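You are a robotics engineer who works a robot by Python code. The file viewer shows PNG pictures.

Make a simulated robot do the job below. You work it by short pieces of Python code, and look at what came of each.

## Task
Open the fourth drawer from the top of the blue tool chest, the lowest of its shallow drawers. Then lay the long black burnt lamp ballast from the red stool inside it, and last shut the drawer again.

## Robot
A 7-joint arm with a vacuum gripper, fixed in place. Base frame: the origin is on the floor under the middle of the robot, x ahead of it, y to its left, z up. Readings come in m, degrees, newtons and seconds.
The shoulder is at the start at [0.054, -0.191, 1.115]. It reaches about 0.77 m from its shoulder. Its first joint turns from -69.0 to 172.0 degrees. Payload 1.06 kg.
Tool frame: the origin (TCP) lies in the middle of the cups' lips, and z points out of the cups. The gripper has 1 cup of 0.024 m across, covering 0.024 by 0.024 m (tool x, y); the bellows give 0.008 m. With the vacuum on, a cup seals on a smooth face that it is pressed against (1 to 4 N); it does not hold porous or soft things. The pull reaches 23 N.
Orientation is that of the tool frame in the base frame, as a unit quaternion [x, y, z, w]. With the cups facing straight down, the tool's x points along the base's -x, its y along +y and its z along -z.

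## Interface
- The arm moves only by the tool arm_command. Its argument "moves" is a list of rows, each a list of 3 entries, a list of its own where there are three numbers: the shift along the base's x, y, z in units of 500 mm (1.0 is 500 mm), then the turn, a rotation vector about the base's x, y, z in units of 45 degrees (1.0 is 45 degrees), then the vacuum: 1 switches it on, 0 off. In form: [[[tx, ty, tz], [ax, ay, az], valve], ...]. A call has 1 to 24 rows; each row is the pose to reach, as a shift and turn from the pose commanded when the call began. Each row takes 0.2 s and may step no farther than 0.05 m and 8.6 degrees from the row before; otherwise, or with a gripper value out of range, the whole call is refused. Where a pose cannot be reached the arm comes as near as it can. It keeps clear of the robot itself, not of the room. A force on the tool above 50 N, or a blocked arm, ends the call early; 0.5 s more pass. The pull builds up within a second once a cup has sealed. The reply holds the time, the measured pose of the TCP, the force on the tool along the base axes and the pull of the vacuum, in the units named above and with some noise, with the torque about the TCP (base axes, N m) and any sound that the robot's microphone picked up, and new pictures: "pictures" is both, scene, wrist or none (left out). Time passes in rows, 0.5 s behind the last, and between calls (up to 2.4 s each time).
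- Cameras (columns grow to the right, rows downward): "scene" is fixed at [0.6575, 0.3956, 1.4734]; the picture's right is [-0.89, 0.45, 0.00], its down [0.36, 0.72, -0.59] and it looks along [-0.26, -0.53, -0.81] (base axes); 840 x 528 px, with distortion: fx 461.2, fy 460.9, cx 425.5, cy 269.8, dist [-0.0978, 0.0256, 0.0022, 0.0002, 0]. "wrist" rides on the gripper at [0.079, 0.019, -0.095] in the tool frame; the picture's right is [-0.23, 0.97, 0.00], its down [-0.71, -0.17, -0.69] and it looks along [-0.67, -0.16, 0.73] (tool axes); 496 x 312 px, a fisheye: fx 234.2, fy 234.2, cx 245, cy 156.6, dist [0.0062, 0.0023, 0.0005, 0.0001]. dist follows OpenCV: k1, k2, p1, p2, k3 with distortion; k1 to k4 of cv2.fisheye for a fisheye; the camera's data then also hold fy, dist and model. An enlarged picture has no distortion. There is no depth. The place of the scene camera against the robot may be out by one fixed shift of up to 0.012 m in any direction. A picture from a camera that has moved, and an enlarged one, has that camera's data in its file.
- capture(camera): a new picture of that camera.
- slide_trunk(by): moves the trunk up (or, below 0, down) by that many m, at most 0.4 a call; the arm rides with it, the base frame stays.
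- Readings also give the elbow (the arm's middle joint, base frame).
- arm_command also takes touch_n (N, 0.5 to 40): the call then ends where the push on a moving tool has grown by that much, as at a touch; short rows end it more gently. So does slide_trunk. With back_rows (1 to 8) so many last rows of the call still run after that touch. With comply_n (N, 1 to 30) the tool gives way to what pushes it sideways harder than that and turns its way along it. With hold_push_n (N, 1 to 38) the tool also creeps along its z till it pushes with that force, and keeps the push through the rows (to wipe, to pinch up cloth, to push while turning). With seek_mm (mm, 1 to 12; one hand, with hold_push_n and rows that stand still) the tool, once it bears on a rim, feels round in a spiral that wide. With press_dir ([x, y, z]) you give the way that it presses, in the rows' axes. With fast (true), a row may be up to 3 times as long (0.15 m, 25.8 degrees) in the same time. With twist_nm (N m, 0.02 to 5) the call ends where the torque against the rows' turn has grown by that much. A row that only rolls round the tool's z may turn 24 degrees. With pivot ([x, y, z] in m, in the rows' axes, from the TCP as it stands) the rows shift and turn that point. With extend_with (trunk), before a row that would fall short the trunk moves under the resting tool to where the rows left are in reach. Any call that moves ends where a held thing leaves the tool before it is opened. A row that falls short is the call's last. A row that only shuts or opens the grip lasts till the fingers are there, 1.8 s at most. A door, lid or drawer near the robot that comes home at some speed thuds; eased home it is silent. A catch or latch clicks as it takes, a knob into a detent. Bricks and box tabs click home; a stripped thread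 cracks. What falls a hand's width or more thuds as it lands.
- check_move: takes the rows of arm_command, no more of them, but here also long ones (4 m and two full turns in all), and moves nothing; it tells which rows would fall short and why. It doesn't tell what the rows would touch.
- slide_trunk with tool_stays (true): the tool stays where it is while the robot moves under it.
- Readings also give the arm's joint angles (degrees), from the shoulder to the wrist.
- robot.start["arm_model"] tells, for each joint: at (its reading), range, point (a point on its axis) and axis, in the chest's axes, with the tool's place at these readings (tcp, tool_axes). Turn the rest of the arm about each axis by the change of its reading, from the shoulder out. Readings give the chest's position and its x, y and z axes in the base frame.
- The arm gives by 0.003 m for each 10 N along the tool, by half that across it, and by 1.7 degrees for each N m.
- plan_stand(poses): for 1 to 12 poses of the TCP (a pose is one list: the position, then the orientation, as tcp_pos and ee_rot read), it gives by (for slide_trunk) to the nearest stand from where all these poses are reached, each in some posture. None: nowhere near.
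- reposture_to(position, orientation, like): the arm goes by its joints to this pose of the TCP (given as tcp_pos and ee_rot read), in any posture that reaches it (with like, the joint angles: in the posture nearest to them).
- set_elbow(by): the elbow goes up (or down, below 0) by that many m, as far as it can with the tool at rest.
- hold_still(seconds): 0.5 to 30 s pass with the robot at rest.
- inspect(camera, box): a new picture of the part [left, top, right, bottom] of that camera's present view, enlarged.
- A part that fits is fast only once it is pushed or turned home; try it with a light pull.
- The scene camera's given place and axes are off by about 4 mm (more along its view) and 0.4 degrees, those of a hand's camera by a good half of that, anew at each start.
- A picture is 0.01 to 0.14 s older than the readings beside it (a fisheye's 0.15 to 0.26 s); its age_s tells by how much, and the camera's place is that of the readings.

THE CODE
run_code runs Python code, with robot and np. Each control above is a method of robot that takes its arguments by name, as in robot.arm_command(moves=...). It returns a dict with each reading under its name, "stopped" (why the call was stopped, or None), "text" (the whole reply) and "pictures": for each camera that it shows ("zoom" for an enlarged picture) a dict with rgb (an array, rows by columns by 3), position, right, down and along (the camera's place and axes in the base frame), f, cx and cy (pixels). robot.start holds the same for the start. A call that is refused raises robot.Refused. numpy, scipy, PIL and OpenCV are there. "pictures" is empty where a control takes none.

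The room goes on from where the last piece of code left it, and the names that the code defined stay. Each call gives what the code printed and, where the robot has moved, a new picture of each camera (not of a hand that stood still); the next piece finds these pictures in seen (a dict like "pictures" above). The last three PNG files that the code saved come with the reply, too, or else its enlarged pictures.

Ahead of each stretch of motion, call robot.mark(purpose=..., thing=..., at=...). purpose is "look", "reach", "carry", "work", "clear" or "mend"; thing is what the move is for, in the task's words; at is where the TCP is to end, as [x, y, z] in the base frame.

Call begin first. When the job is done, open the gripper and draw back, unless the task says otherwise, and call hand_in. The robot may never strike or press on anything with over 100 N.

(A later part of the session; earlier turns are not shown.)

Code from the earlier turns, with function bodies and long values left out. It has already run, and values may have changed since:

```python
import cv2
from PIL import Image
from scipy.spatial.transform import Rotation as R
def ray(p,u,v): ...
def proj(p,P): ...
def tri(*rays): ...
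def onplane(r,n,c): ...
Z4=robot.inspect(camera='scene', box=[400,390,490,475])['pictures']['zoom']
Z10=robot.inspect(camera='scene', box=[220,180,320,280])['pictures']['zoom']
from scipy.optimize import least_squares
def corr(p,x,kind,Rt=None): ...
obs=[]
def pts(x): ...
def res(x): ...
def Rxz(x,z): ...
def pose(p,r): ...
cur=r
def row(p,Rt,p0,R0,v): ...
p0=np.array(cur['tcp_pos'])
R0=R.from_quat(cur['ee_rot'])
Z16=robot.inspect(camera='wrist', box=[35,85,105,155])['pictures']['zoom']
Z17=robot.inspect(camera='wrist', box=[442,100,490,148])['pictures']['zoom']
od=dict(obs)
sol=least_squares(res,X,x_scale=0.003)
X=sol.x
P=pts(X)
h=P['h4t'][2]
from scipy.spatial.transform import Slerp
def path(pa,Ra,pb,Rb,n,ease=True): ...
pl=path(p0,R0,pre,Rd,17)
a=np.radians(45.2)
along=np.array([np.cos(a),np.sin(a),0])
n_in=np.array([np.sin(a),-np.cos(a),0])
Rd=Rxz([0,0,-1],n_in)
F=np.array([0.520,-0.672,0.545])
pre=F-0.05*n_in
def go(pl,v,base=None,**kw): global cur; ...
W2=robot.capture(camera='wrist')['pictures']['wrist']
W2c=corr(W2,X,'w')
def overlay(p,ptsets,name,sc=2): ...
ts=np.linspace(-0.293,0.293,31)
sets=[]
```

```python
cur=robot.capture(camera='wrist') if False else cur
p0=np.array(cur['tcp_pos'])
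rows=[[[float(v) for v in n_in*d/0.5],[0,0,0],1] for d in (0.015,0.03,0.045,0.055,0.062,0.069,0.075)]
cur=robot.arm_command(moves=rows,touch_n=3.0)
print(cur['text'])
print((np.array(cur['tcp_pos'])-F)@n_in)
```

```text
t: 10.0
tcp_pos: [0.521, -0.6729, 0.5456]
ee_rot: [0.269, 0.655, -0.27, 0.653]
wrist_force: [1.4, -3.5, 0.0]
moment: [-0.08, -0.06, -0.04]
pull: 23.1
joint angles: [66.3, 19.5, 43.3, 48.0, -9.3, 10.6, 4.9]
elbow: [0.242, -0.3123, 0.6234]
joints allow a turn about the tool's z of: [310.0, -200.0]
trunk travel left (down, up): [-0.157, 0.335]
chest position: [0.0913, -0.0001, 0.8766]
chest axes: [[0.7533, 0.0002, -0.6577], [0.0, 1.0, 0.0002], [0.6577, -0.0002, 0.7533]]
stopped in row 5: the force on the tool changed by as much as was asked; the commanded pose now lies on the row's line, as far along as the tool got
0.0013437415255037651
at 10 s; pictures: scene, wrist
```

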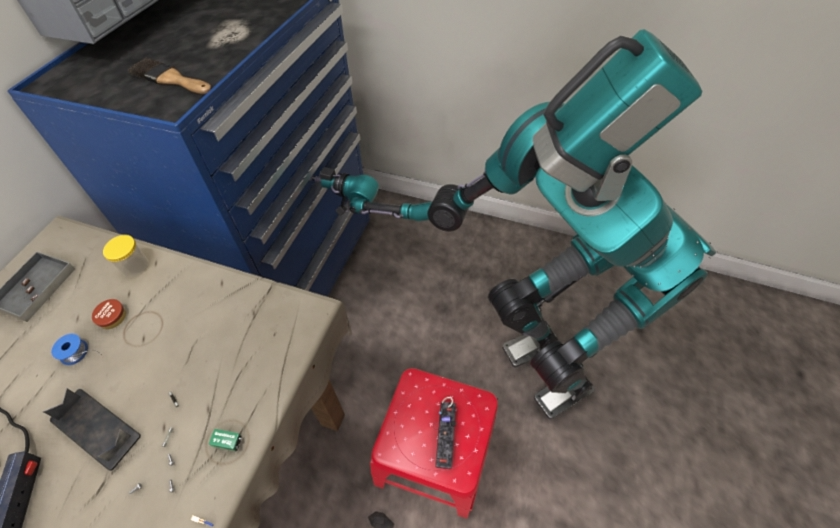

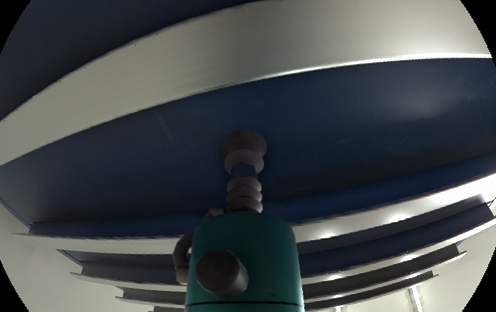

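```python
Pc=np.array(cur['tcp_pos'])
N=22
ds=[0.20*(3*(i/N)**2-2*(i/N)**3) for i in range(1,N+1)]
rows=[[[float(v) for v in -n_in*d/0.5],[0,0,0],1] for d in ds]
print(robot.check_move(moves=rows)['text'])
robot.mark(purpose='work',thing='fourth drawer of the blue tool chest',at=[float(v) for v in Pc-0.2*n_in])
cur=robot.arm_command(moves=rows)
print(cur['text'])
print((np.array(cur['tcp_pos'])-Pc)@n_in)
```

```text
every row is in reach
t: 14.8
tcp_pos: [0.3802, -0.5311, 0.5458]
ee_rot: [0.271, 0.654, -0.27, 0.653]
wrist_force: [3.8, -1.7, 2.1]
moment: [0.01, 0.05, -0.03]
pull: 23.1
joint angles: [34.5, -8.7, 44.3, 100.4, -16.0, 0.5, 14.4]
elbow: [0.0933, -0.1707, 0.5604]
joints allow a turn about the tool's z of: [300.0, -230.0]
trunk travel left (down, up): [-0.157, 0.335]
chest position: [0.0912, 0.0001, 0.8766]
chest axes: [[0.7533, 0.0, -0.6576], [0.0, 1.0, 0.0], [0.6576, 0.0, 0.7533]]
-0.19982469067717992
at 15 s; pictures: scene, wrist
```

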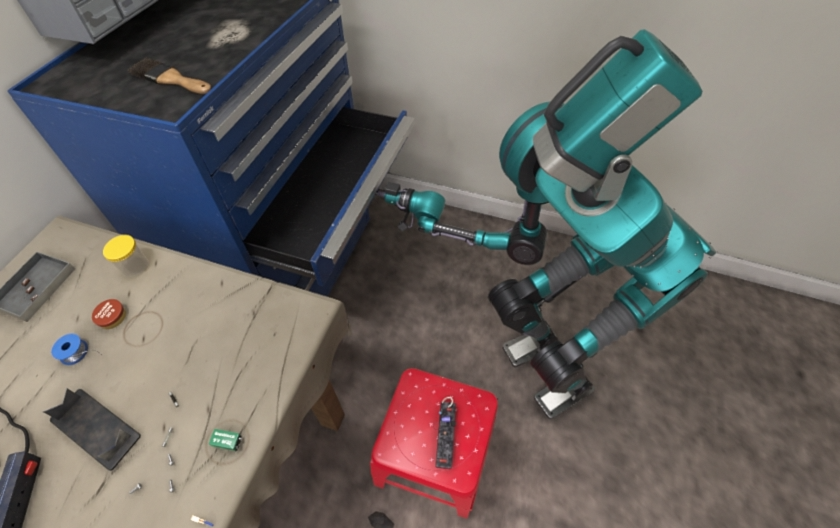

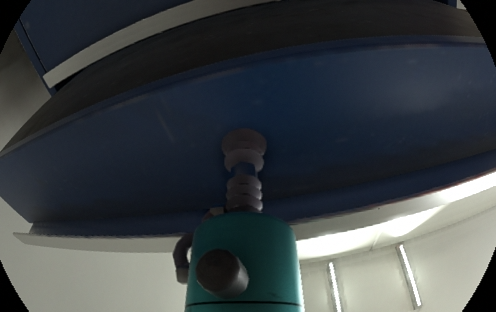

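```python
Po=np.array(cur['tcp_pos'])
Z18=robot.inspect(camera='scene', box=[230,95,430,295])['pictures']['zoom']
Z19=robot.inspect(camera='scene', box=[235,215,345,295])['pictures']['zoom']
Z20=robot.inspect(camera='scene', box=[315,95,425,175])['pictures']['zoom']
Bc=(P['c1']+P['c2']+P['c3']+P['c4'])/4
u=(P['c1']+P['c2']-P['c3']-P['c4']);u[2]=0;u/=np.linalg.norm(u)
print(Bc,u,np.degrees(np.arctan2(u[1],u[0])))
G=Bc+0.02*u
Rp=Rxz(-u,[0,0,-1])
from scipy.interpolate import CubicSpline, PchipInterpolator
def bez(cp,s):
    cp=[np.array(c,float) for c in cp]
    while len(cp)>1: cp=[a*(1-s)+b*s for a,b in zip(cp[:-1],cp[1:])]
    return cp[0]
def sm(s): 
    s=np.clip(s,0,1);return 0.4*s+0.6*(3*s*s-2*s**3)
def steps(pl,p0,R0):
    pp=[(p0,R0)]+pl
    return max(np.linalg.norm(b[0]-a[0]) for a,b in zip(pp[:-1],pp[1:])),max(np.degrees((b[1]*a[1].inv()).magnitude()) for a,b in zip(pp[:-1],pp[1:]))
p0=Po.copy();R0=R.from_quat(cur['ee_rot'])
A=np.r_[G[:2],0.50]
sl=Slerp([0,1],R.concatenate([R0,Rp]))
p1=p0-0.045*n_in
pl=[(bez([p1,p1+[0.0,0.12,-0.01],[0.42,-0.1,0.50],A],sm(i/24)),sl(sm(i/24))) for i in range(1,25)]
print(steps(pl,p1,R0))
print(robot.check_move(moves=[row(p,r_,p0,R0,0) for p,r_ in [(p1,R0)]+pl[1:]])['text'])
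```

```text
[0.4614 0.1099 0.3056] [0.5272 0.8498 0.    ] 58.1861532988669
(np.float64(0.03859368451625336), np.float64(6.9136446632236845))
every row is in reach
at 15 s; pictures: scene, wrist, 043_zoom.png, 044_zoom.png, 045_zoom.png
```

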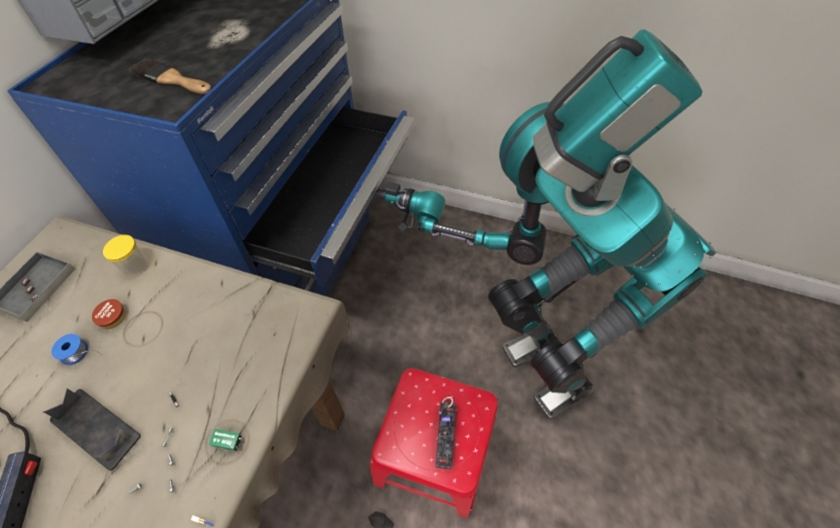

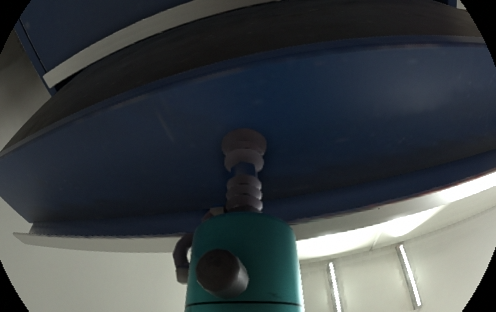

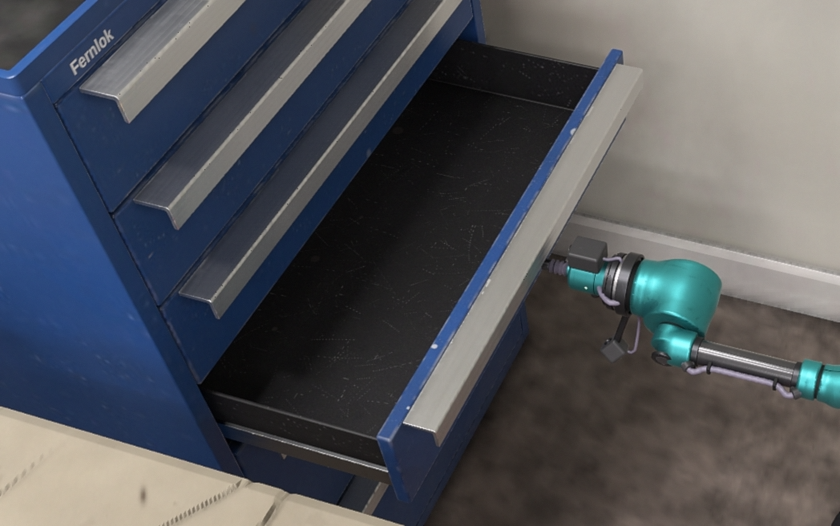

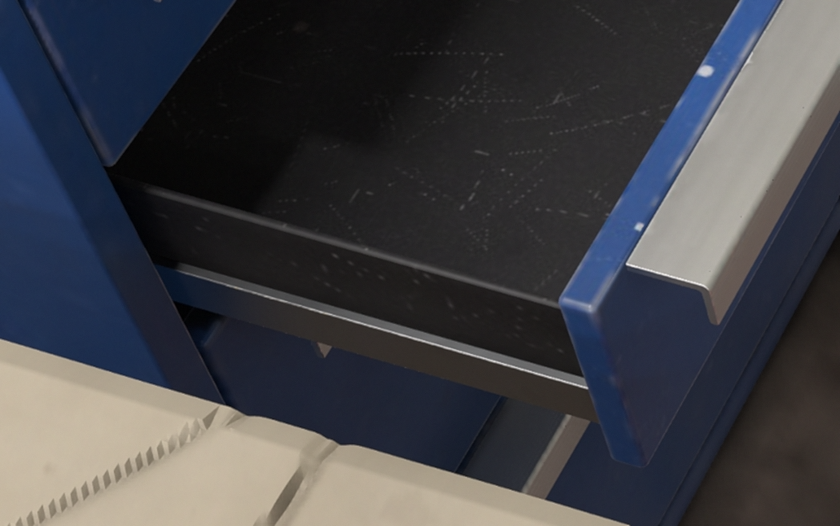

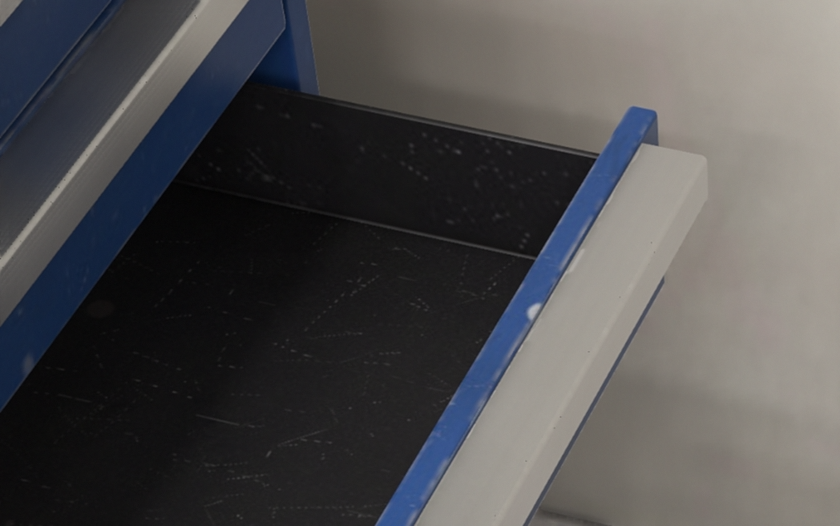

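```python
robot.mark(purpose='clear',thing='fourth drawer of the blue tool chest',at=[float(v) for v in p1])
rows=[[[float(v) for v in -n_in*d/0.5],[0,0,0],0] for d in (0,0,0,0.008,0.025,0.045)]
cur=robot.arm_command(moves=rows);print(cur['text'])
if cur['stopped'] is None and cur['pull']<1:
    robot.mark(purpose='reach',thing='long black burnt lamp ballast',at=[float(v) for v in G])
    go(pl,0)
```

```text
t: 16.9
tcp_pos: [0.3446, -0.501, 0.546]
ee_rot: [0.269, 0.654, -0.269, 0.654]
wrist_force: [0.7, 0.8, 0.4]
moment: [-0.02, 0.03, -0.02]
pull: 0.1
joint angles: [28.2, -14.8, 43.6, 107.1, -16.5, 2.4, 15.0]
elbow: [0.06, -0.1355, 0.5707]
joints allow a turn about the tool's z of: [240.0, -240.0]
trunk travel left (down, up): [-0.157, 0.335]
chest position: [0.0911, 0.0001, 0.8766]
chest axes: [[0.7534, 0.0, -0.6576], [0.0, 1.0, 0.0], [0.6576, 0.0, 0.7534]]
t: 22.0
tcp_pos: [0.4735, 0.1262, 0.4983]
ee_rot: [-0.485, 0.875, -0.004, -0.001]
wrist_force: [0.3, 0.3, 0.1]
moment: [0.01, 0.0, 0.02]
pull: 0.0
joint angles: [74.5, -18.0, -55.0, 71.3, 17.8, -104.4, 1.6]
elbow: [0.2732, -0.0749, 0.64]
joints allow a turn about the tool's z of: [170.0, -200.0]
trunk travel left (down, up): [-0.157, 0.335]
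chest position: [0.091, 0.0001, 0.8769]
chest axes: [[0.7536, -0.0001, -0.6573], [0.0, 1.0, -0.0001], [0.6573, 0.0, 0.7536]]
at 22 s; pictures: scene, wrist
```

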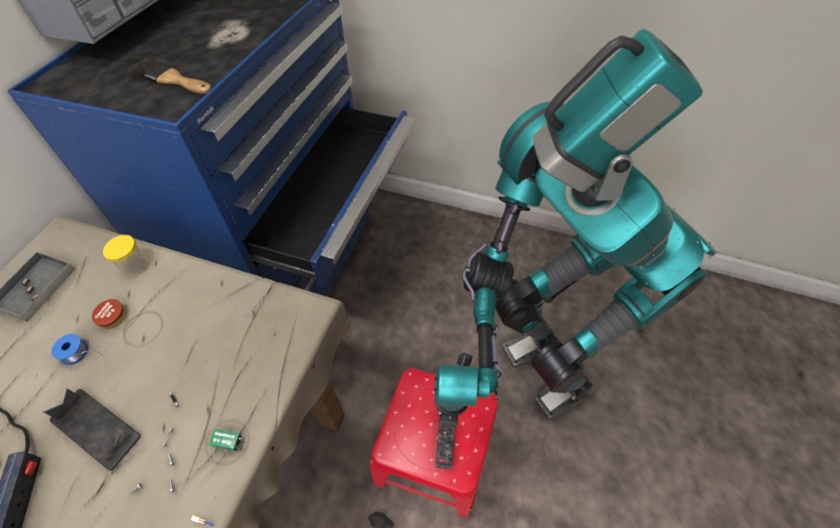

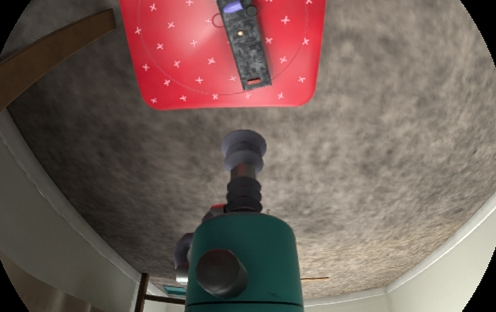

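```python
Z21=robot.inspect(camera='wrist', box=[200,0,296,96])['pictures']['zoom']
cur=robot.slide_trunk(by=-0.12);print(cur['text'])
W3=robot.capture(camera='wrist')['pictures']['wrist']
c=proj(corr(W3,X,'w'),G)[0];print(c)
Z22=robot.inspect(camera='wrist', box=[int(c[0]-75),max(0,int(c[1]-80)),int(c[0]+75),max(0,int(c[1]-80))+150])['pictures']['zoom']
Z23=robot.inspect(camera='wrist', box=[int(c[0]-42),int(c[1]-42),int(c[0]+42),int(c[1]+42)])['pictures']['zoom']
```

```text
t: 24.0
tcp_pos: [0.4748, 0.1278, 0.3798]
ee_rot: [-0.485, 0.874, -0.001, 0.0]
wrist_force: [0.7, -0.2, -0.4]
moment: [-0.01, 0.01, -0.03]
pull: 0.1
joint angles: [69.6, -23.4, -48.2, 78.0, 1.9, -109.8, -5.1]
elbow: [0.262, -0.0515, 0.4956]
trunk travel left (down, up): [-0.037, 0.455]
chest position: [0.1296, 0.0001, 0.7502]
chest axes: [[0.6767, 0.0, -0.7362], [0.0, 1.0, 0.0], [0.7362, 0.0, 0.6767]]
[246.0281  86.6525]
at 24 s; pictures: scene, wrist, 051_zoom.png, 054_zoom.png, 055_zoom.png
```

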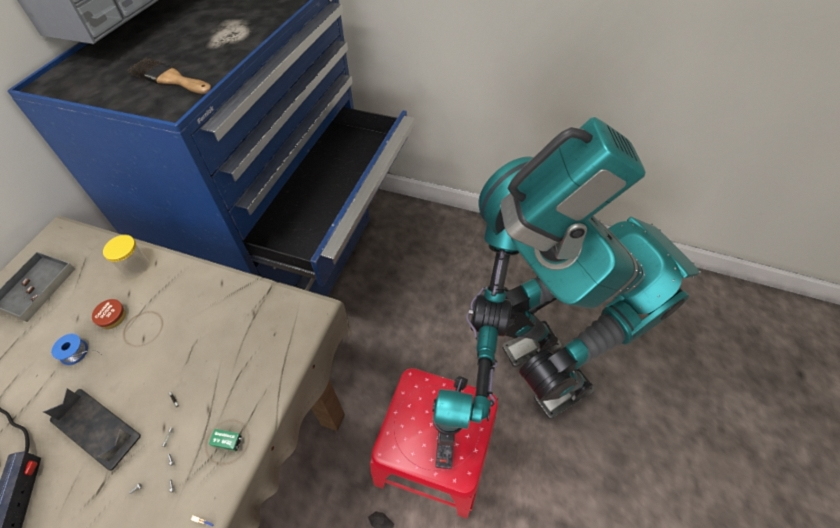

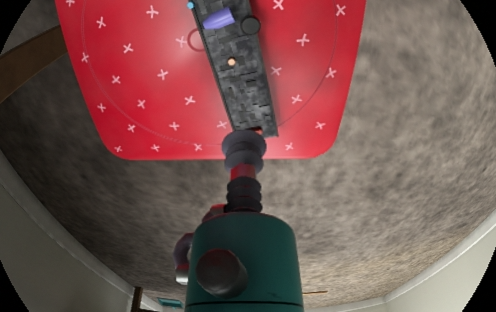

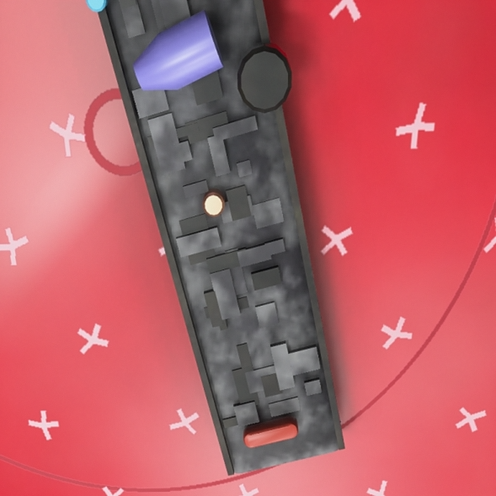

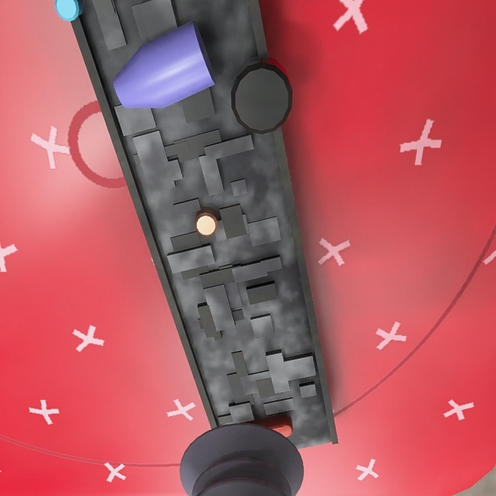

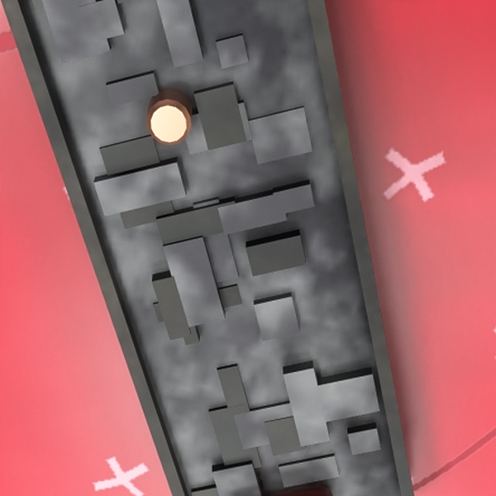

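```python
for n,uv in [('peg',(213,204)),('cap',(264,79)),('c1',(227,474)),('c2',(344,448)),('redbig',(271,434))]: od[n].append((Z21,'w',uv))
for n,uv in [('peg',(206,224)),('cap',(262,97)),('c2',(338,443)),('cyan',(66,7))]: od[n].append((Z22,'w',uv))
sol=least_squares(res,X,x_scale=0.003,loss='soft_l1');X=sol.x
print(X[:3],np.degrees(X[3:6]),X[6:9],np.degrees(X[9:]),sol.cost)
P=pts(X)
for n in P: print(n,P[n], np.array(tri(*[ray(corr(p,X,k),*uv) for p,k,uv in od[n]])[1]))
Bc=(P['c1']+P['c2']+P['c3']+P['c4'])/4
u=(P['c1']+P['c2']-P['c3']-P['c4']);u[2]=0;u/=np.linalg.norm(u)
print(Bc,u,np.degrees(np.arctan2(u[1],u[0])))
G=Bc+0.019*u
th=np.linspace(0,2*np.pi,30)
ring=lambda c:[c+0.012*np.array([np.cos(t),np.sin(t),0]) for t in th]
overlay(corr(Z22,X,'w'),[(ring(G),(255,255,0)),(ring(np.array(cur['tcp_pos'])),(0,255,0))],'o.png')
print(G)
print('stool x',tri(ray(corr(Z21,X,'w'),337,240),ray(corr(Z22,X,'w'),334,251),ray(corr(Z4,X,'s'),489,333)))
p0=np.array(cur['tcp_pos']);R0=R.from_quat(cur['ee_rot'])
print(robot.check_move(moves=[row(G+[0,0,0.02],Rp,p0,R0,0),row(G-[0,0,0.015],Rp,p0,R0,0)])['text'])
```

```text
[ 0.005   0.002  -0.0052] [-0.4396  0.2157  0.1443] [ 0.0016 -0.0018 -0.0064] [ 0.3862 -0.0752 -0.0799] 145.04964003880073
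cyan [0.4499 0.0526 0.3051] [0.0011 0.0003 0.0004 0.0013]
peg [0.4631 0.1053 0.3049] [0.0005 0.0005 0.0001 0.0024 0.0016]
cap [0.4325 0.0948 0.3089] [0.0002 0.0006 0.0003 0.0022 0.0017]
redbig [0.4987 0.1648 0.3051] [0.0013 0.0014 0.0005 0.0029]
redsm [0.4249 0.0564 0.3062] [0.0002 0.0002]
c1 [0.5195 0.1662 0.3031] [0.001  0.0004 0.0006 0.0018]
c2 [0.4862 0.1868 0.3029] [0.0008 0.0014 0.0007 0.0028 0.0009]
c3 [0.434  0.0282 0.3019] [0.0005 0.0004 0.0005]
c4 [0.4008 0.0489 0.3029] [0.0001 0.0002 0.0002]
h4t [ 0.289  -0.8574  0.6063] [0. 0.]
h4b [ 0.2886 -0.8585  0.5827] [0. 0.]
h5t [ 0.2888 -0.8583  0.4977] [0.0001 0.0001]
h5b [ 0.2882 -0.858   0.4751] [0.0007 0.0007]
h4root [ 0.3124 -0.8823  0.6058] [0.0002 0.0002]
h5root [ 0.3125 -0.8844  0.4965] [0.0003 0.0003]
gap45 [ 0.2965 -0.8989  0.5022] [0.0005 0.0005]
gap34 [ 0.2977 -0.8957  0.6135] [0.0004 0.0004]
h6t [ 0.288  -0.8578  0.2606] [0.0002 0.001  0.0008]
gap56 [ 0.2945 -0.8978  0.2666] [0.0014 0.0007 0.0016]
floor [ 0.2781 -0.9211 -0.0015] [0.0028 0.001  0.0028]
[0.4601 0.1075 0.3027] [0.5266 0.8501 0.    ] 58.222498215629976
[0.4701 0.1237 0.3027]
stool x (array([0.4471, 0.1409, 0.2896]), [np.float64(0.0024322407775971156), np.float64(0.0015899075316962406), np.float64(0.000972221976564635)])
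every row is in reach
at 24 s; pictures: scene, wrist, o.png
```

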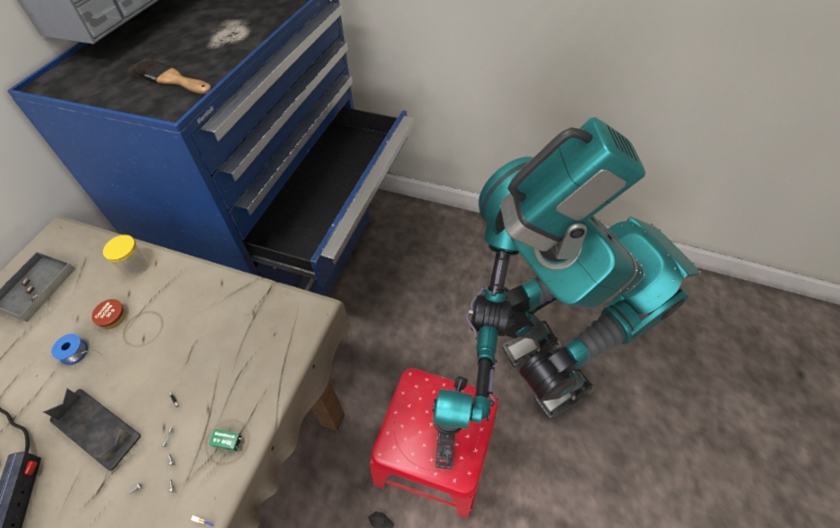

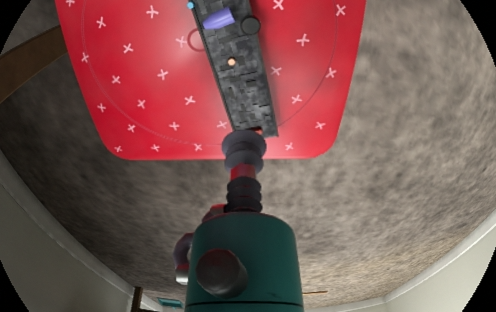

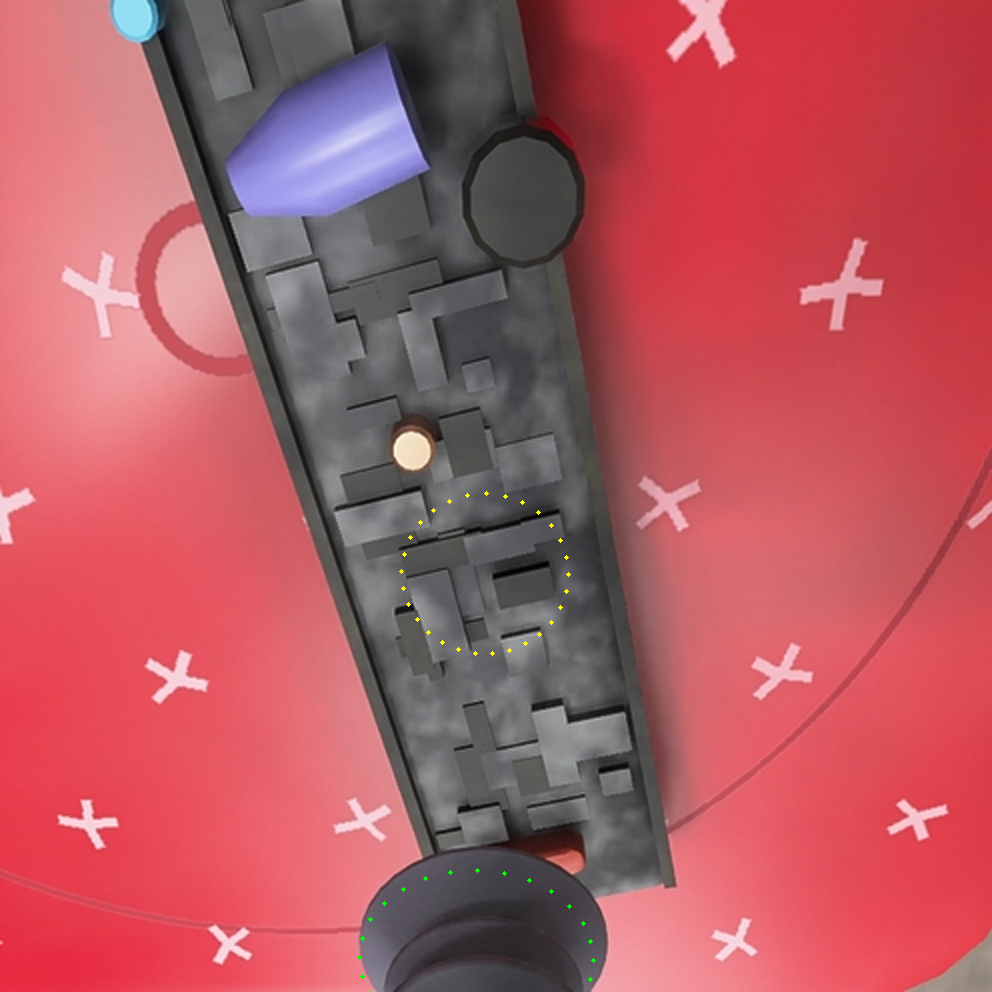

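```python
robot.mark(purpose='reach',thing='long black burnt lamp ballast',at=[float(v) for v in G])
G2=G+0.001*u
pl=[(np.r_[(p0*0.4+G2*0.6)[:2],0.36],Rp),(np.r_[G2[:2],0.338],Rp),(np.r_[G2[:2],0.322],Rp)]
go(pl,0)
rows=[[[0,0,-d/0.5],[0,0,0],1] for d in (0.008,0.014,0.018,0.022,0.026,0.030,0.034)]
cur=robot.arm_command(moves=rows,touch_n=3.0);print(cur['text'])
```

```text
t: 25.0
tcp_pos: [0.4687, 0.1241, 0.3212]
ee_rot: [-0.485, 0.874, -0.002, 0.0]
wrist_force: [-0.7, -0.1, -0.4]
moment: [0.01, -0.01, -0.02]
pull: 0.0
joint angles: [72.1, -15.8, -58.1, 73.5, 12.8, -99.7, 2.7]
elbow: [0.2761, -0.0883, 0.4851]
joints allow a turn about the tool's z of: [180.0, -210.0]
trunk travel left (down, up): [-0.037, 0.455]
chest position: [0.1295, 0.0001, 0.7503]
chest axes: [[0.6768, 0.0, -0.7362], [0.0, 1.0, 0.0], [0.7362, 0.0, 0.6768]]
t: 26.4
tcp_pos: [0.4695, 0.1252, 0.307]
ee_rot: [-0.485, 0.874, -0.002, 0.001]
wrist_force: [0.1, 0.1, -0.7]
moment: [-0.01, 0.04, 0.0]
pull: 23.1
joint angles: [73.8, -14.3, -61.3, 71.3, 16.3, -96.4, 4.9]
elbow: [0.2853, -0.0939, 0.4842]
joints allow a turn about the tool's z of: [180.0, -210.0]
trunk travel left (down, up): [-0.037, 0.456]
chest position: [0.1296, 0.0001, 0.7501]
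chest axes: [[0.6767, 0.0, -0.7363], [0.0, 1.0, 0.0], [0.7363, 0.0, 0.6767]]
stopped in row 4: the force on the tool changed by as much as was asked; the commanded pose now lies on the row's line, as far along as the tool got
at 26 s; pictures: scene, wrist
```

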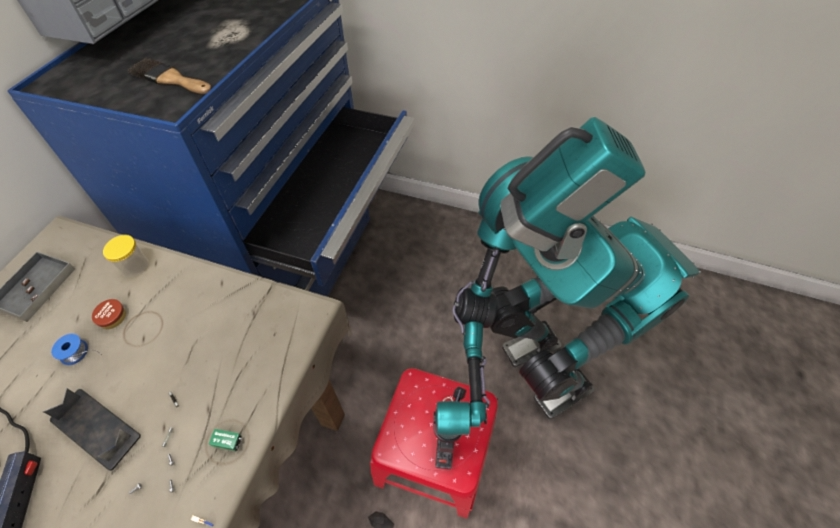

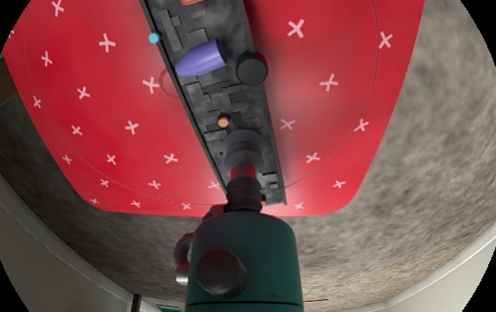

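```python
Gp=np.array(cur['tcp_pos'])
AM=robot.start['arm_model']
def fk(q,cp,ca):
    Rm=np.eye(3);t=np.zeros(3);pts_=[]
    for i in range(7):
        pt=np.array(AM['point'][i]);ax=np.array(AM['axis'][i]);ax/=np.linalg.norm(ax)
        pts_.append(Rm@pt+t)
        Ri=R.from_rotvec(ax*np.radians(q[i]-AM['at'][i])).as_matrix()
        t=Rm@(pt-Ri@pt)+t;Rm=Rm@Ri
    C=np.array(ca).T
    tcp=Rm@np.array(AM['tcp'])+t
    return C@tcp+cp, C@Rm@np.array(AM['tool_axes']).T, np.array([C@p+cp for p in pts_])
print(fk(cur['joint angles'],np.array(cur['chest position']),cur['chest axes']))
lo,hi=np.array(AM['range']).T
def ik(p,Rt,cp,ca,q0,w=0.0005):
    def f(q):
        t,Rm,_=fk(q,cp,ca)
        return np.r_[(t-p)*100,R.from_matrix(Rm@Rt.as_matrix().T).as_rotvec()*20,w*(q-q0)]
    s=least_squares(f,np.clip(q0,lo+.01,hi-.01),bounds=(lo,hi));return s.x,np.linalg.norm(s.fun[:6])
Rq=Rxz(-along,[0,0,-1])
Q=Pc-0.11*n_in
def chest(z):
    zs=[0.7502,0.8766,1.1236];x=np.interp(z,zs,[0.1296,0.0911,0.0357]);s=np.interp(z,zs,[0.7362,0.6575,0.4085]);c=np.sqrt(1-s*s)
    return np.array([x,0,z]),[[c,0,-s],[0,1,0],[s,0,c]]
for dz in (0.12,0.16,0.24):
    cp,ca=chest(0.7502+dz*1.05);q=np.array(cur['joint angles'])
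    st=Gp+[0,0,dz]
    print('dz',dz)
    for s in np.linspace(0,1,9):
        p=bez([st,[0.44,-0.05,0.62],[0.40,-0.3,0.70],np.r_[Q[:2],0.675]],s)
        q,e=ik(p,Slerp([0,1],R.concatenate([Rp,Rq]))(s),cp,ca,q)
        print(p,q.round(0),round(e,2),fk(q,cp,ca)[2][3])
    for z in (0.6,0.535):
        q,e=ik(np.r_[Q[:2],z],Rq,cp,ca,q);el=fk(q,cp,ca)[2][3]
        print(z,q.round(0),round(e,2),el,(el-Pc)@n_in)
```

```text
(array([0.4712, 0.1244, 0.3052]), array([[-0.5318, -0.8469,  0.0026],
       [-0.8468,  0.5318, -0.0055],
       [ 0.0033, -0.0052, -1.    ]]), array([[ 0.1431, -0.1243,  0.7354],
       [ 0.1431, -0.1913,  0.7354],
       [ 0.1821, -0.169 ,  0.6569],
       [ 0.2827, -0.0925,  0.4852],
       [ 0.3318, -0.0148,  0.4675],
       [ 0.4706,  0.1255,  0.4882],
       [ 0.4708,  0.1251,  0.4332]]))
dz 0.12
[0.4695 0.1252 0.427 ] [ 74. -16. -61.  61.  21. -91.   2.] 0.0 [ 0.271  -0.0825  0.6332]
[0.4581 0.0561 0.4941] [  69.   -6.  -54.   90.   20. -110.    2.] 0.0 [ 0.2586 -0.1395  0.6063]
[ 0.4469 -0.0198  0.5507] [  78.   15.  -60.  114.   44. -115.   19.] 0.0 [ 0.2973 -0.2479  0.6347]
[ 0.4368 -0.1019  0.5969] [  83.   33.  -56.  129.   59. -115.   24.] 0.0 [ 0.2963 -0.3346  0.6755]
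[ 0.4291 -0.19    0.6327] [  81.   48.  -44.  136.   70. -114.   18.] 0.0 [ 0.2601 -0.403   0.7102]
[ 0.4247 -0.2838  0.6584] [  76.   66.  -32.  135.   79. -107.    7.] 0.0 [ 0.2053 -0.4601  0.764 ]
[ 0.4248 -0.3828  0.6739] [ 72.  83. -29. 126.  86. -95.  -9.] 0.0 [ 0.154  -0.4891  0.8328]
[ 0.4305 -0.4868  0.6794] [ 71.  89. -29. 108.  89. -91. -28.] 0.0 [ 0.1387 -0.4926  0.8573]
[ 0.4429 -0.5954  0.675 ] [ 83.  78. -32.  79.  79. -99. -50.] 0.0 [ 0.1758 -0.4835  0.8221]
0.6 [ 75.  76. -34.  76.  79. -87. -51.] 0.0 [ 0.1756 -0.48    0.8019] -0.38106324886979664
0.535 [ 72.  70. -37.  70.  76. -80. -53.] 0.0 [ 0.1855 -0.4699  0.7738] -0.3810812754548722
dz 0.16
[0.4695 0.1252 0.467 ] [ 73. -17. -61.  57.  23. -89.   2.] 0.0 [ 0.2686 -0.0791  0.6824]
[0.4581 0.0561 0.5209] [  67.   -5.  -55.   86.   21. -106.    2.] 0.0 [ 0.2547 -0.1414  0.6517]
[ 0.4469 -0.0198  0.5676] [  68.   10.  -54.  108.   33. -115.    9.] 0.0 [ 0.264  -0.2224  0.6546]
[ 0.4368 -0.1019  0.6066] [  73.   29.  -53.  123.   50. -115.   16.] 0.0 [ 0.2682 -0.3161  0.6888]
[ 0.4291 -0.19    0.6378] [  69.   43.  -41.  131.   59. -115.   11.] 0.0 [ 0.237  -0.3824  0.7165]
[ 0.4247 -0.2838  0.6605] [  63.   58.  -27.  131.   68. -110.    2.] 0.0 [ 0.1927 -0.4389  0.7593]
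[ 0.4248 -0.3828  0.6746] [  52.   70.  -13.  123.   75. -102.  -13.] 0.0 [ 0.1518 -0.4729  0.8077]
[ 0.4305 -0.4868  0.6795] [ 49.  76.  -8. 105.  77. -97. -30.] 0.0 [ 0.14   -0.4829  0.8349]
[ 0.4429 -0.5954  0.675 ] [ 70.  69. -18.  74.  69. -99. -54.] 0.0 [ 0.182  -0.4702  0.8226]
0.6 [ 65.  64. -21.  69.  66. -90. -56.] 0.0 [ 0.1855 -0.4593  0.795 ] -0.3885681996302368
0.535 [ 66.  58. -25.  58.  62. -82. -60.] 0.0 [ 0.201  -0.4416  0.7699] -0.3899932006442898
dz 0.24
[0.4695 0.1252 0.547 ] [ 71. -19. -62.  49.  26. -84.  -0.] 0.0 [ 0.2629 -0.0693  0.7833]
[0.4581 0.0561 0.5745] [ 63.  -5. -57.  77.  23. -98.   1.] 0.0 [ 0.2473 -0.1403  0.7443]
[ 0.4469 -0.0198  0.6013] [  58.    6.  -50.   95.   24. -107.   -1.] 0.0 [ 0.2284 -0.1995  0.7276]
[ 0.4368 -0.1019  0.6262] [  53.   16.  -42.  109.   28. -113.   -4.] 0.0 [ 0.2076 -0.256   0.7245]
[ 0.4291 -0.19    0.6477] [  49.   26.  -31.  117.   35. -115.   -9.] 0.0 [ 0.185  -0.3124  0.7345]
[ 0.4247 -0.2838  0.6647] [  45.   36.  -18.  118.   42. -114.  -17.] 0.0 [ 0.1613 -0.3616  0.7545]
[ 0.4248 -0.3828  0.6758] [  42.   44.   -6.  111.   48. -110.  -28.] 0.0 [ 0.1453 -0.3997  0.7815]
[ 0.4305 -0.4868  0.6797] [  45.   51.   -2.   94.   52. -104.  -42.] 0.0 [ 0.1504 -0.4263  0.8137]
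[ 0.4429 -0.5954  0.675 ] [ 65.  54. -12.  59.  52. -94. -63.] 0.0 [ 0.2026 -0.4319  0.8541]
0.6 [ 69.  48. -19.  42.  50. -82. -69.] 0.0 [ 0.2275 -0.4094  0.8416] -0.3939315813327598
0.535 [ 82.  47. -71.  23.  90. -60. -73.] 1.03 [ 0.2603 -0.3922  0.854 ] -0.38275002249045675
at 26 s; pictures: none, as the robot has not moved
```

```python
robot.mark(purpose='carry',thing='long black burnt lamp ballast',at=[float(Q[0]),float(Q[1]),0.54])
cur=robot.slide_trunk(by=0.12);print(cur['text'])
p0=np.array(cur['tcp_pos']);R0=R.from_quat(cur['ee_rot'])
Z24=robot.inspect(camera='scene', box=[400,370,510,480])['pictures']['zoom']
sl=Slerp([0,1],R.concatenate([R0,Rq]))
cps=[p0,[0.44,0.0,0.60],[0.40,-0.25,0.70],np.r_[Q[:2],0.668]]
pl=[(bez(cps,sm(i/24)),sl(sm(i/24))) for i in range(1,25)]
print(steps(pl,p0,R0))
for p,_ in pl: print(p,round((p-Pc)@n_in,3))
print(robot.check_move(moves=[row(p,r_,p0,R0,1) for p,r_ in pl])['text'])
```

```text
t: 28.5
tcp_pos: [0.4698, 0.125, 0.4262]
ee_rot: [-0.485, 0.874, -0.001, 0.002]
wrist_force: [0.5, -0.3, -0.3]
moment: [0.02, -0.01, 0.0]
pull: 22.7
joint angles: [68.9, -22.3, -48.9, 56.9, 7.3, -91.1, -5.7]
elbow: [0.2496, -0.0573, 0.6314]
trunk travel left (down, up): [-0.157, 0.336]
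chest position: [0.0922, 0.001, 0.8764]
chest axes: [[0.7531, 0.0, -0.6579], [0.0, 1.0, 0.0], [0.6579, 0.0, 0.7531]]
(np.float64(0.043731578960379866), np.float64(0.6952549073854403))
[0.468  0.1175 0.4364] -0.595
[0.4657 0.1073 0.4493] -0.589
[0.4629 0.0944 0.4644] -0.582
[0.4596 0.0787 0.4813] -0.573
[0.456  0.0601 0.4995] -0.563
[0.452  0.0385 0.5185] -0.55
[0.4479 0.0138 0.5378] -0.536
[ 0.4437 -0.0139  0.5569] -0.519
[ 0.4395 -0.0446  0.5755] -0.501
[ 0.4356 -0.0781  0.5932] -0.48
[ 0.4321 -0.1142  0.6095] -0.457
[ 0.4291 -0.1525  0.6243] -0.432
[ 0.4267 -0.1929  0.6372] -0.405
[ 0.4251 -0.2347  0.6482] -0.377
[ 0.4242 -0.2775  0.6572] -0.347
[ 0.4242 -0.3206  0.6641] -0.317
[ 0.4251 -0.3636  0.669 ] -0.286
[ 0.4266 -0.4056  0.6722] -0.255
[ 0.4289 -0.4459  0.6737] -0.225
[ 0.4316 -0.4838  0.6739] -0.197
[ 0.4346 -0.5185  0.673 ] -0.17
[ 0.4376 -0.5492  0.6715] -0.146
[ 0.4405 -0.5751  0.6697] -0.126
[ 0.4429 -0.5954  0.668 ] -0.11
every row is in reach
at 28 s; pictures: scene, wrist, 063_zoom.png
```

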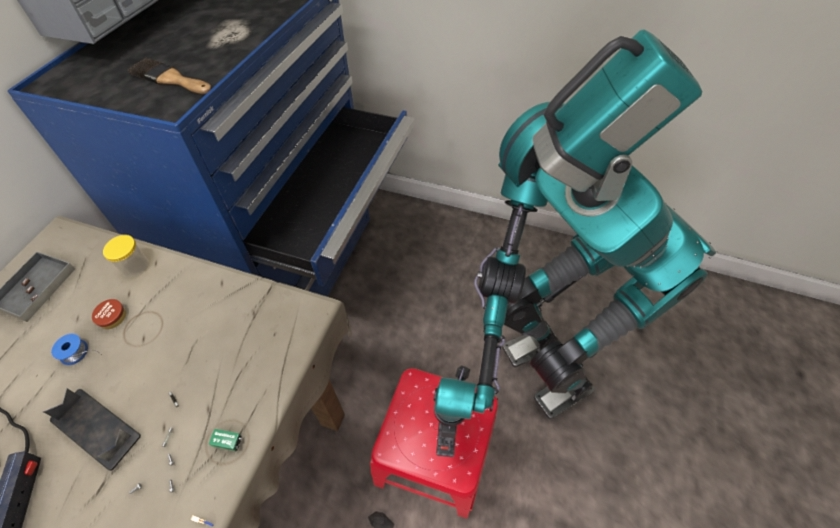

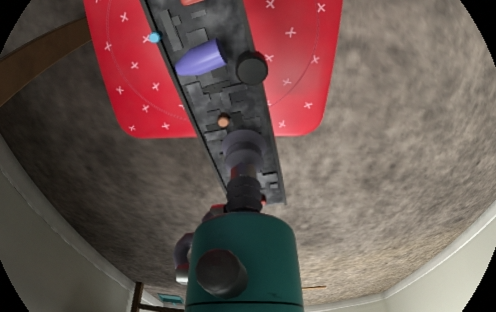

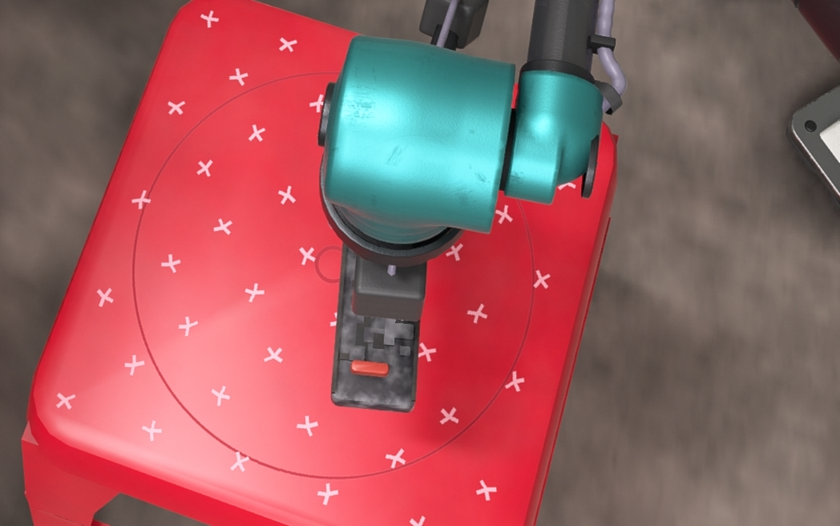

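```python
go(pl,1)
Z25=robot.inspect(camera='scene', box=[260,40,420,220])['pictures']['zoom']
Z20c=corr(Z20,X,'s')
e=onplane(ray(Z20c,598,157),n_in,(Po+0.014*n_in)@n_in);print('side top',e)
print('floor',onplane(ray(Z20c,450,240),along,e@along))
```

```text
t: 33.8
tcp_pos: [0.4413, -0.5954, 0.6703]
ee_rot: [-0.386, 0.923, -0.001, 0.0]
wrist_force: [-0.3, -0.7, -1.5]
moment: [0.03, -0.02, 0.0]
pull: 23.2
joint angles: [97.2, 81.7, -52.4, 79.1, 84.6, -92.9, -49.6]
elbow: [0.169, -0.4823, 0.8408]
joints allow a turn about the tool's z of: [220.0, -120.0]
trunk travel left (down, up): [-0.157, 0.336]
chest position: [0.0921, 0.001, 0.8764]
chest axes: [[0.7531, 0.0, -0.6579], [0.0, 1.0, 0.0], [0.6579, 0.0, 0.7531]]
side top [ 0.1969 -0.7356  0.6091]
floor [ 0.2568 -0.7951  0.5411]
at 34 s; pictures: scene, wrist, 067_zoom.png
```

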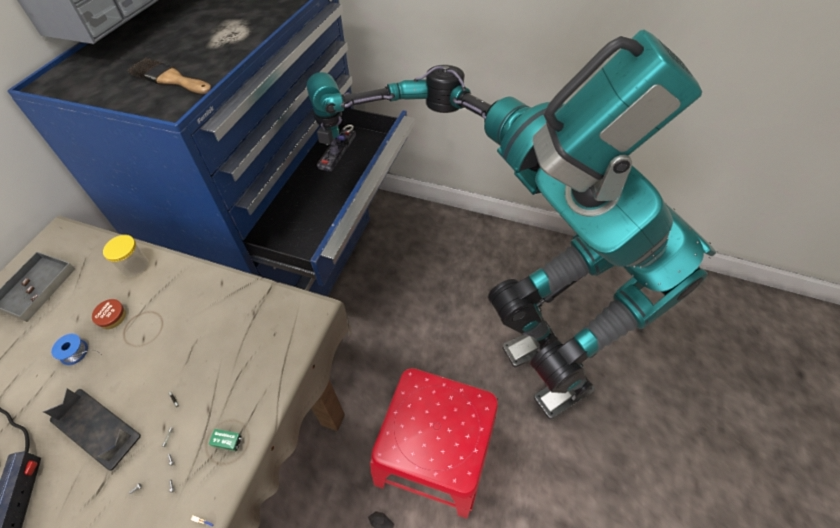

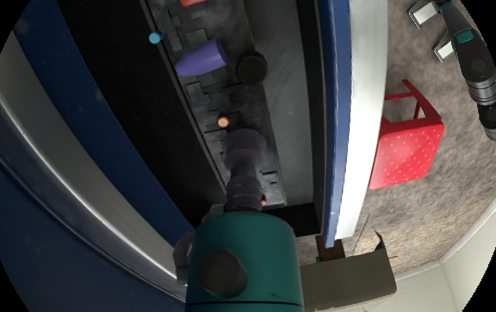

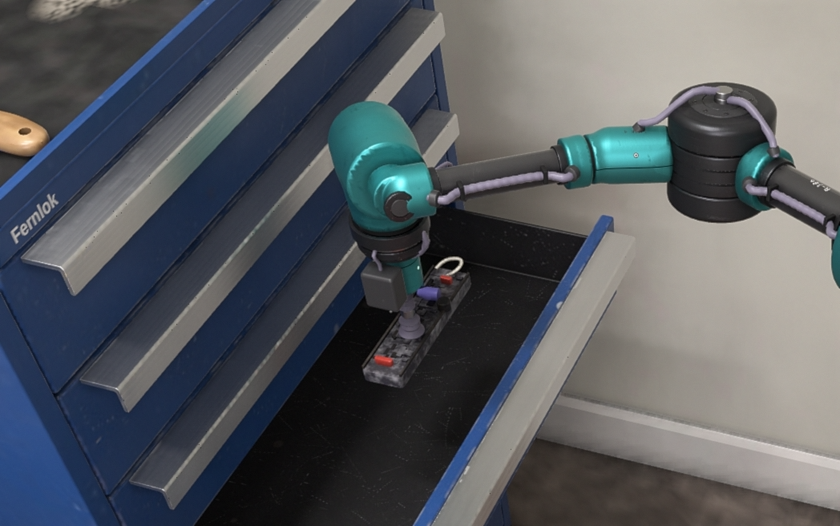

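```python
rows=[[[0,0,-d/0.5],[0,0,0],1] for d in (0.015,0.04,0.065,0.085)]
cur=robot.arm_command(moves=rows);print(cur['text'])
if cur['stopped'] is None:
    rows=[[[0,0,-d/0.5],[0,0,0],1] for d in np.arange(0.005,0.0701,0.005)]
    cur=robot.arm_command(moves=rows,touch_n=3.0);print(cur['text'])
Z26=robot.inspect(camera='scene', box=[270,90,410,230])['pictures']['zoom']
```

```text
t: 35.0
tcp_pos: [0.4415, -0.5953, 0.5855]
ee_rot: [-0.386, 0.923, -0.002, -0.001]
wrist_force: [0.5, 1.0, -0.9]
moment: [0.04, -0.04, 0.02]
pull: 22.3
joint angles: [87.7, 78.9, -55.6, 75.8, 84.5, -80.0, -50.3]
elbow: [0.1772, -0.4801, 0.8191]
joints allow a turn about the tool's z of: [220.0, -120.0]
trunk travel left (down, up): [-0.157, 0.336]
chest position: [0.0922, 0.0009, 0.8763]
chest axes: [[0.7531, 0.0, -0.658], [0.0, 1.0, 0.0001], [0.658, -0.0001, 0.7531]]
t: 38.1
tcp_pos: [0.4429, -0.5951, 0.5284]
ee_rot: [-0.386, 0.923, -0.002, -0.001]
wrist_force: [-0.4, 0.8, -1.0]
moment: [-0.02, -0.01, -0.03]
pull: 22.9
joint angles: [86.5, 74.4, -61.5, 69.4, 84.6, -72.2, -52.4]
elbow: [0.1922, -0.4714, 0.8009]
joints allow a turn about the tool's z of: [220.0, -120.0]
trunk travel left (down, up): [-0.157, 0.336]
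chest position: [0.0921, 0.001, 0.8766]
chest axes: [[0.7532, 0.0, -0.6577], [0.0, 1.0, 0.0], [0.6577, 0.0, 0.7532]]
stopped in row 13: the force on the tool changed by as much as was asked; the commanded pose now lies on the row's line, as far along as the tool got
at 38 s; pictures: scene, wrist, 071_zoom.png
```

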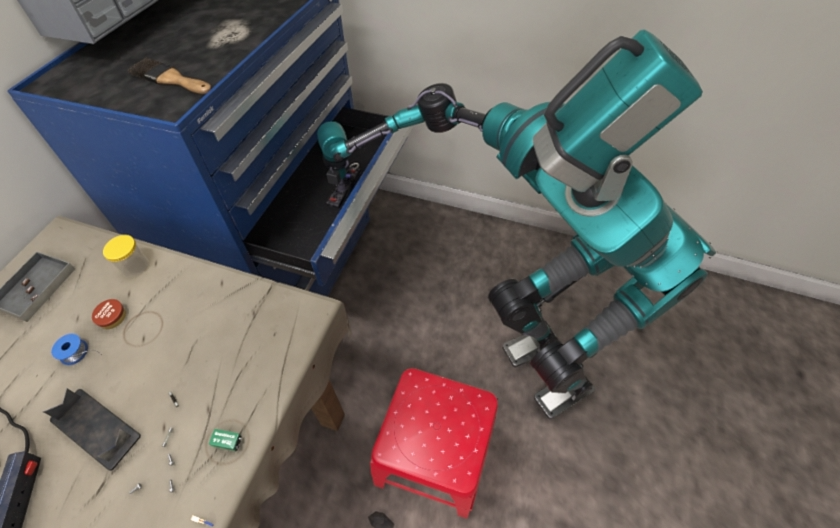

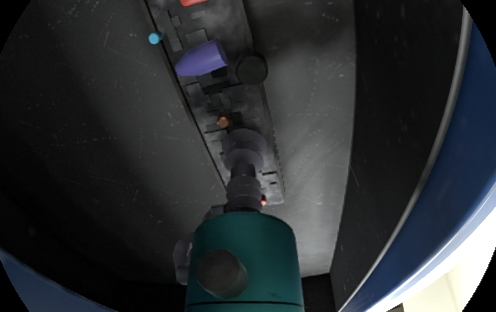

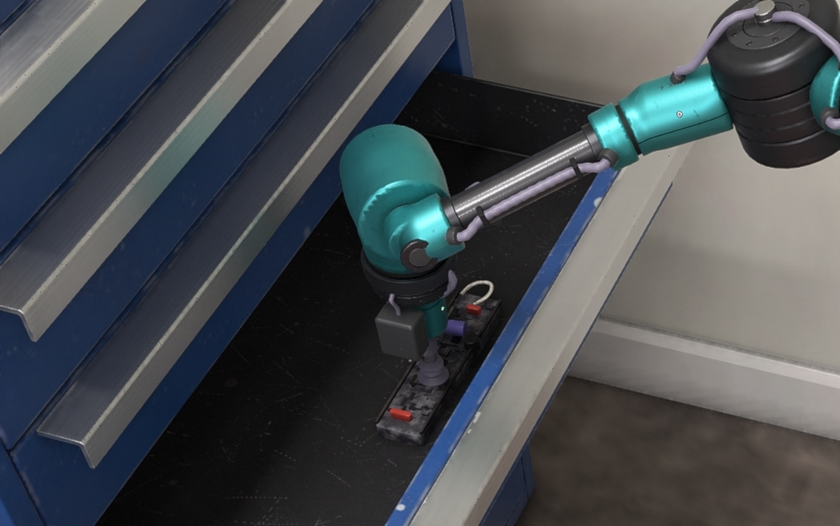

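```python
p0=np.array(cur['tcp_pos']);R0=R.from_quat(cur['ee_rot'])
Rs=Rxz(-along,n_in)
sl=Slerp([0,90],R.concatenate([R0,Rs]))
def nz(n,z): return np.r_[(Pc+n*n_in)[:2],z]
n0=(p0-Pc)@n_in
wp=np.array([(n0,0.60,0),(-0.135,0.638,10),(-0.19,0.652,27),(-0.25,0.638,47),(-0.28,0.60,66),(-0.274,0.558,82),(-0.248,0.546,90),(-0.215,0.546,90)])
s=np.r_[0,np.cumsum(np.hypot(*np.diff(wp[:,:2],axis=0).T))]
cs=CubicSpline(s,wp[:,:2]);pc=PchipInterpolator(s,wp[:,2])
up=[(p0,R0)]*3+[(p0+[0,0,d],R0) for d in (0.008,0.026,0.049,0.6-p0[2])]
arc=[(nz(*cs(t)),sl(float(np.clip(pc(t),0,90)))) for t in np.linspace(0,s[-1],18)[1:]]
pl=up+arc
print(len(pl),steps(pl,p0,R0))
chk=robot.check_move(moves=[row(p,r_,p0,R0,0) for p,r_ in pl])['text'];print(chk)
chk2=robot.check_move(moves=[row(p,r_,p0,R0,0) for p,r_ in pl[3:]+[(nz(-0.1,0.546),Rs),(nz(0.012,0.546),Rs)]])['text'];print(chk2)
if chk.startswith('every') and chk2.startswith('every'):
    robot.mark(purpose='clear',thing='long black burnt lamp ballast',at=[float(v) for v in up[-1][0]])
    go(up,0,pictures='wrist')
    Wup=cur['pictures']['wrist'];Image.fromarray(Wup['rgb']).save('up.png')
    if cur['stopped'] is None and cur['pull']<1:
        robot.mark(purpose='reach',thing='fourth drawer of the blue tool chest',at=[float(v) for v in nz(-0.2,0.546)])
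        go(arc,0,base=up[-1])
```

```text
24 (np.float64(0.02300000000000002), np.float64(7.480992465296367))
every row is in reach
every row is in reach
t: 40.4
tcp_pos: [0.4448, -0.5977, 0.6011]
ee_rot: [-0.386, 0.922, 0.0, -0.002]
wrist_force: [0.1, 0.7, 0.8]
moment: [-0.01, 0.0, 0.0]
pull: 0.0
joint angles: [91.8, 78.9, -57.2, 75.1, 84.6, -82.8, -50.9]
elbow: [0.1762, -0.4859, 0.8224]
joints allow a turn about the tool's z of: [220.0, -120.0]
trunk travel left (down, up): [-0.157, 0.336]
chest position: [0.0921, 0.001, 0.8766]
chest axes: [[0.7532, 0.0, -0.6578], [0.0, 1.0, 0.0], [0.6578, 0.0, 0.7532]]
t: 44.2
tcp_pos: [0.369, -0.5219, 0.5477]
ee_rot: [-0.271, 0.655, -0.651, 0.271]
wrist_force: [0.2, -0.3, -0.1]
moment: [0.01, -0.01, 0.05]
pull: 0.1
joint angles: [85.8, 80.4, -123.2, 98.8, -38.8, -94.4, 71.1]
elbow: [0.1481, -0.4844, 0.8]
joints allow a turn about the tool's z of: [100.0, -240.0]
trunk travel left (down, up): [-0.157, 0.336]
chest position: [0.0923, 0.001, 0.876]
chest axes: [[0.7528, 0.0, -0.6582], [0.0, 1.0, 0.0], [0.6582, 0.0, 0.7528]]
at 44 s; pictures: scene, wrist, up.png
```

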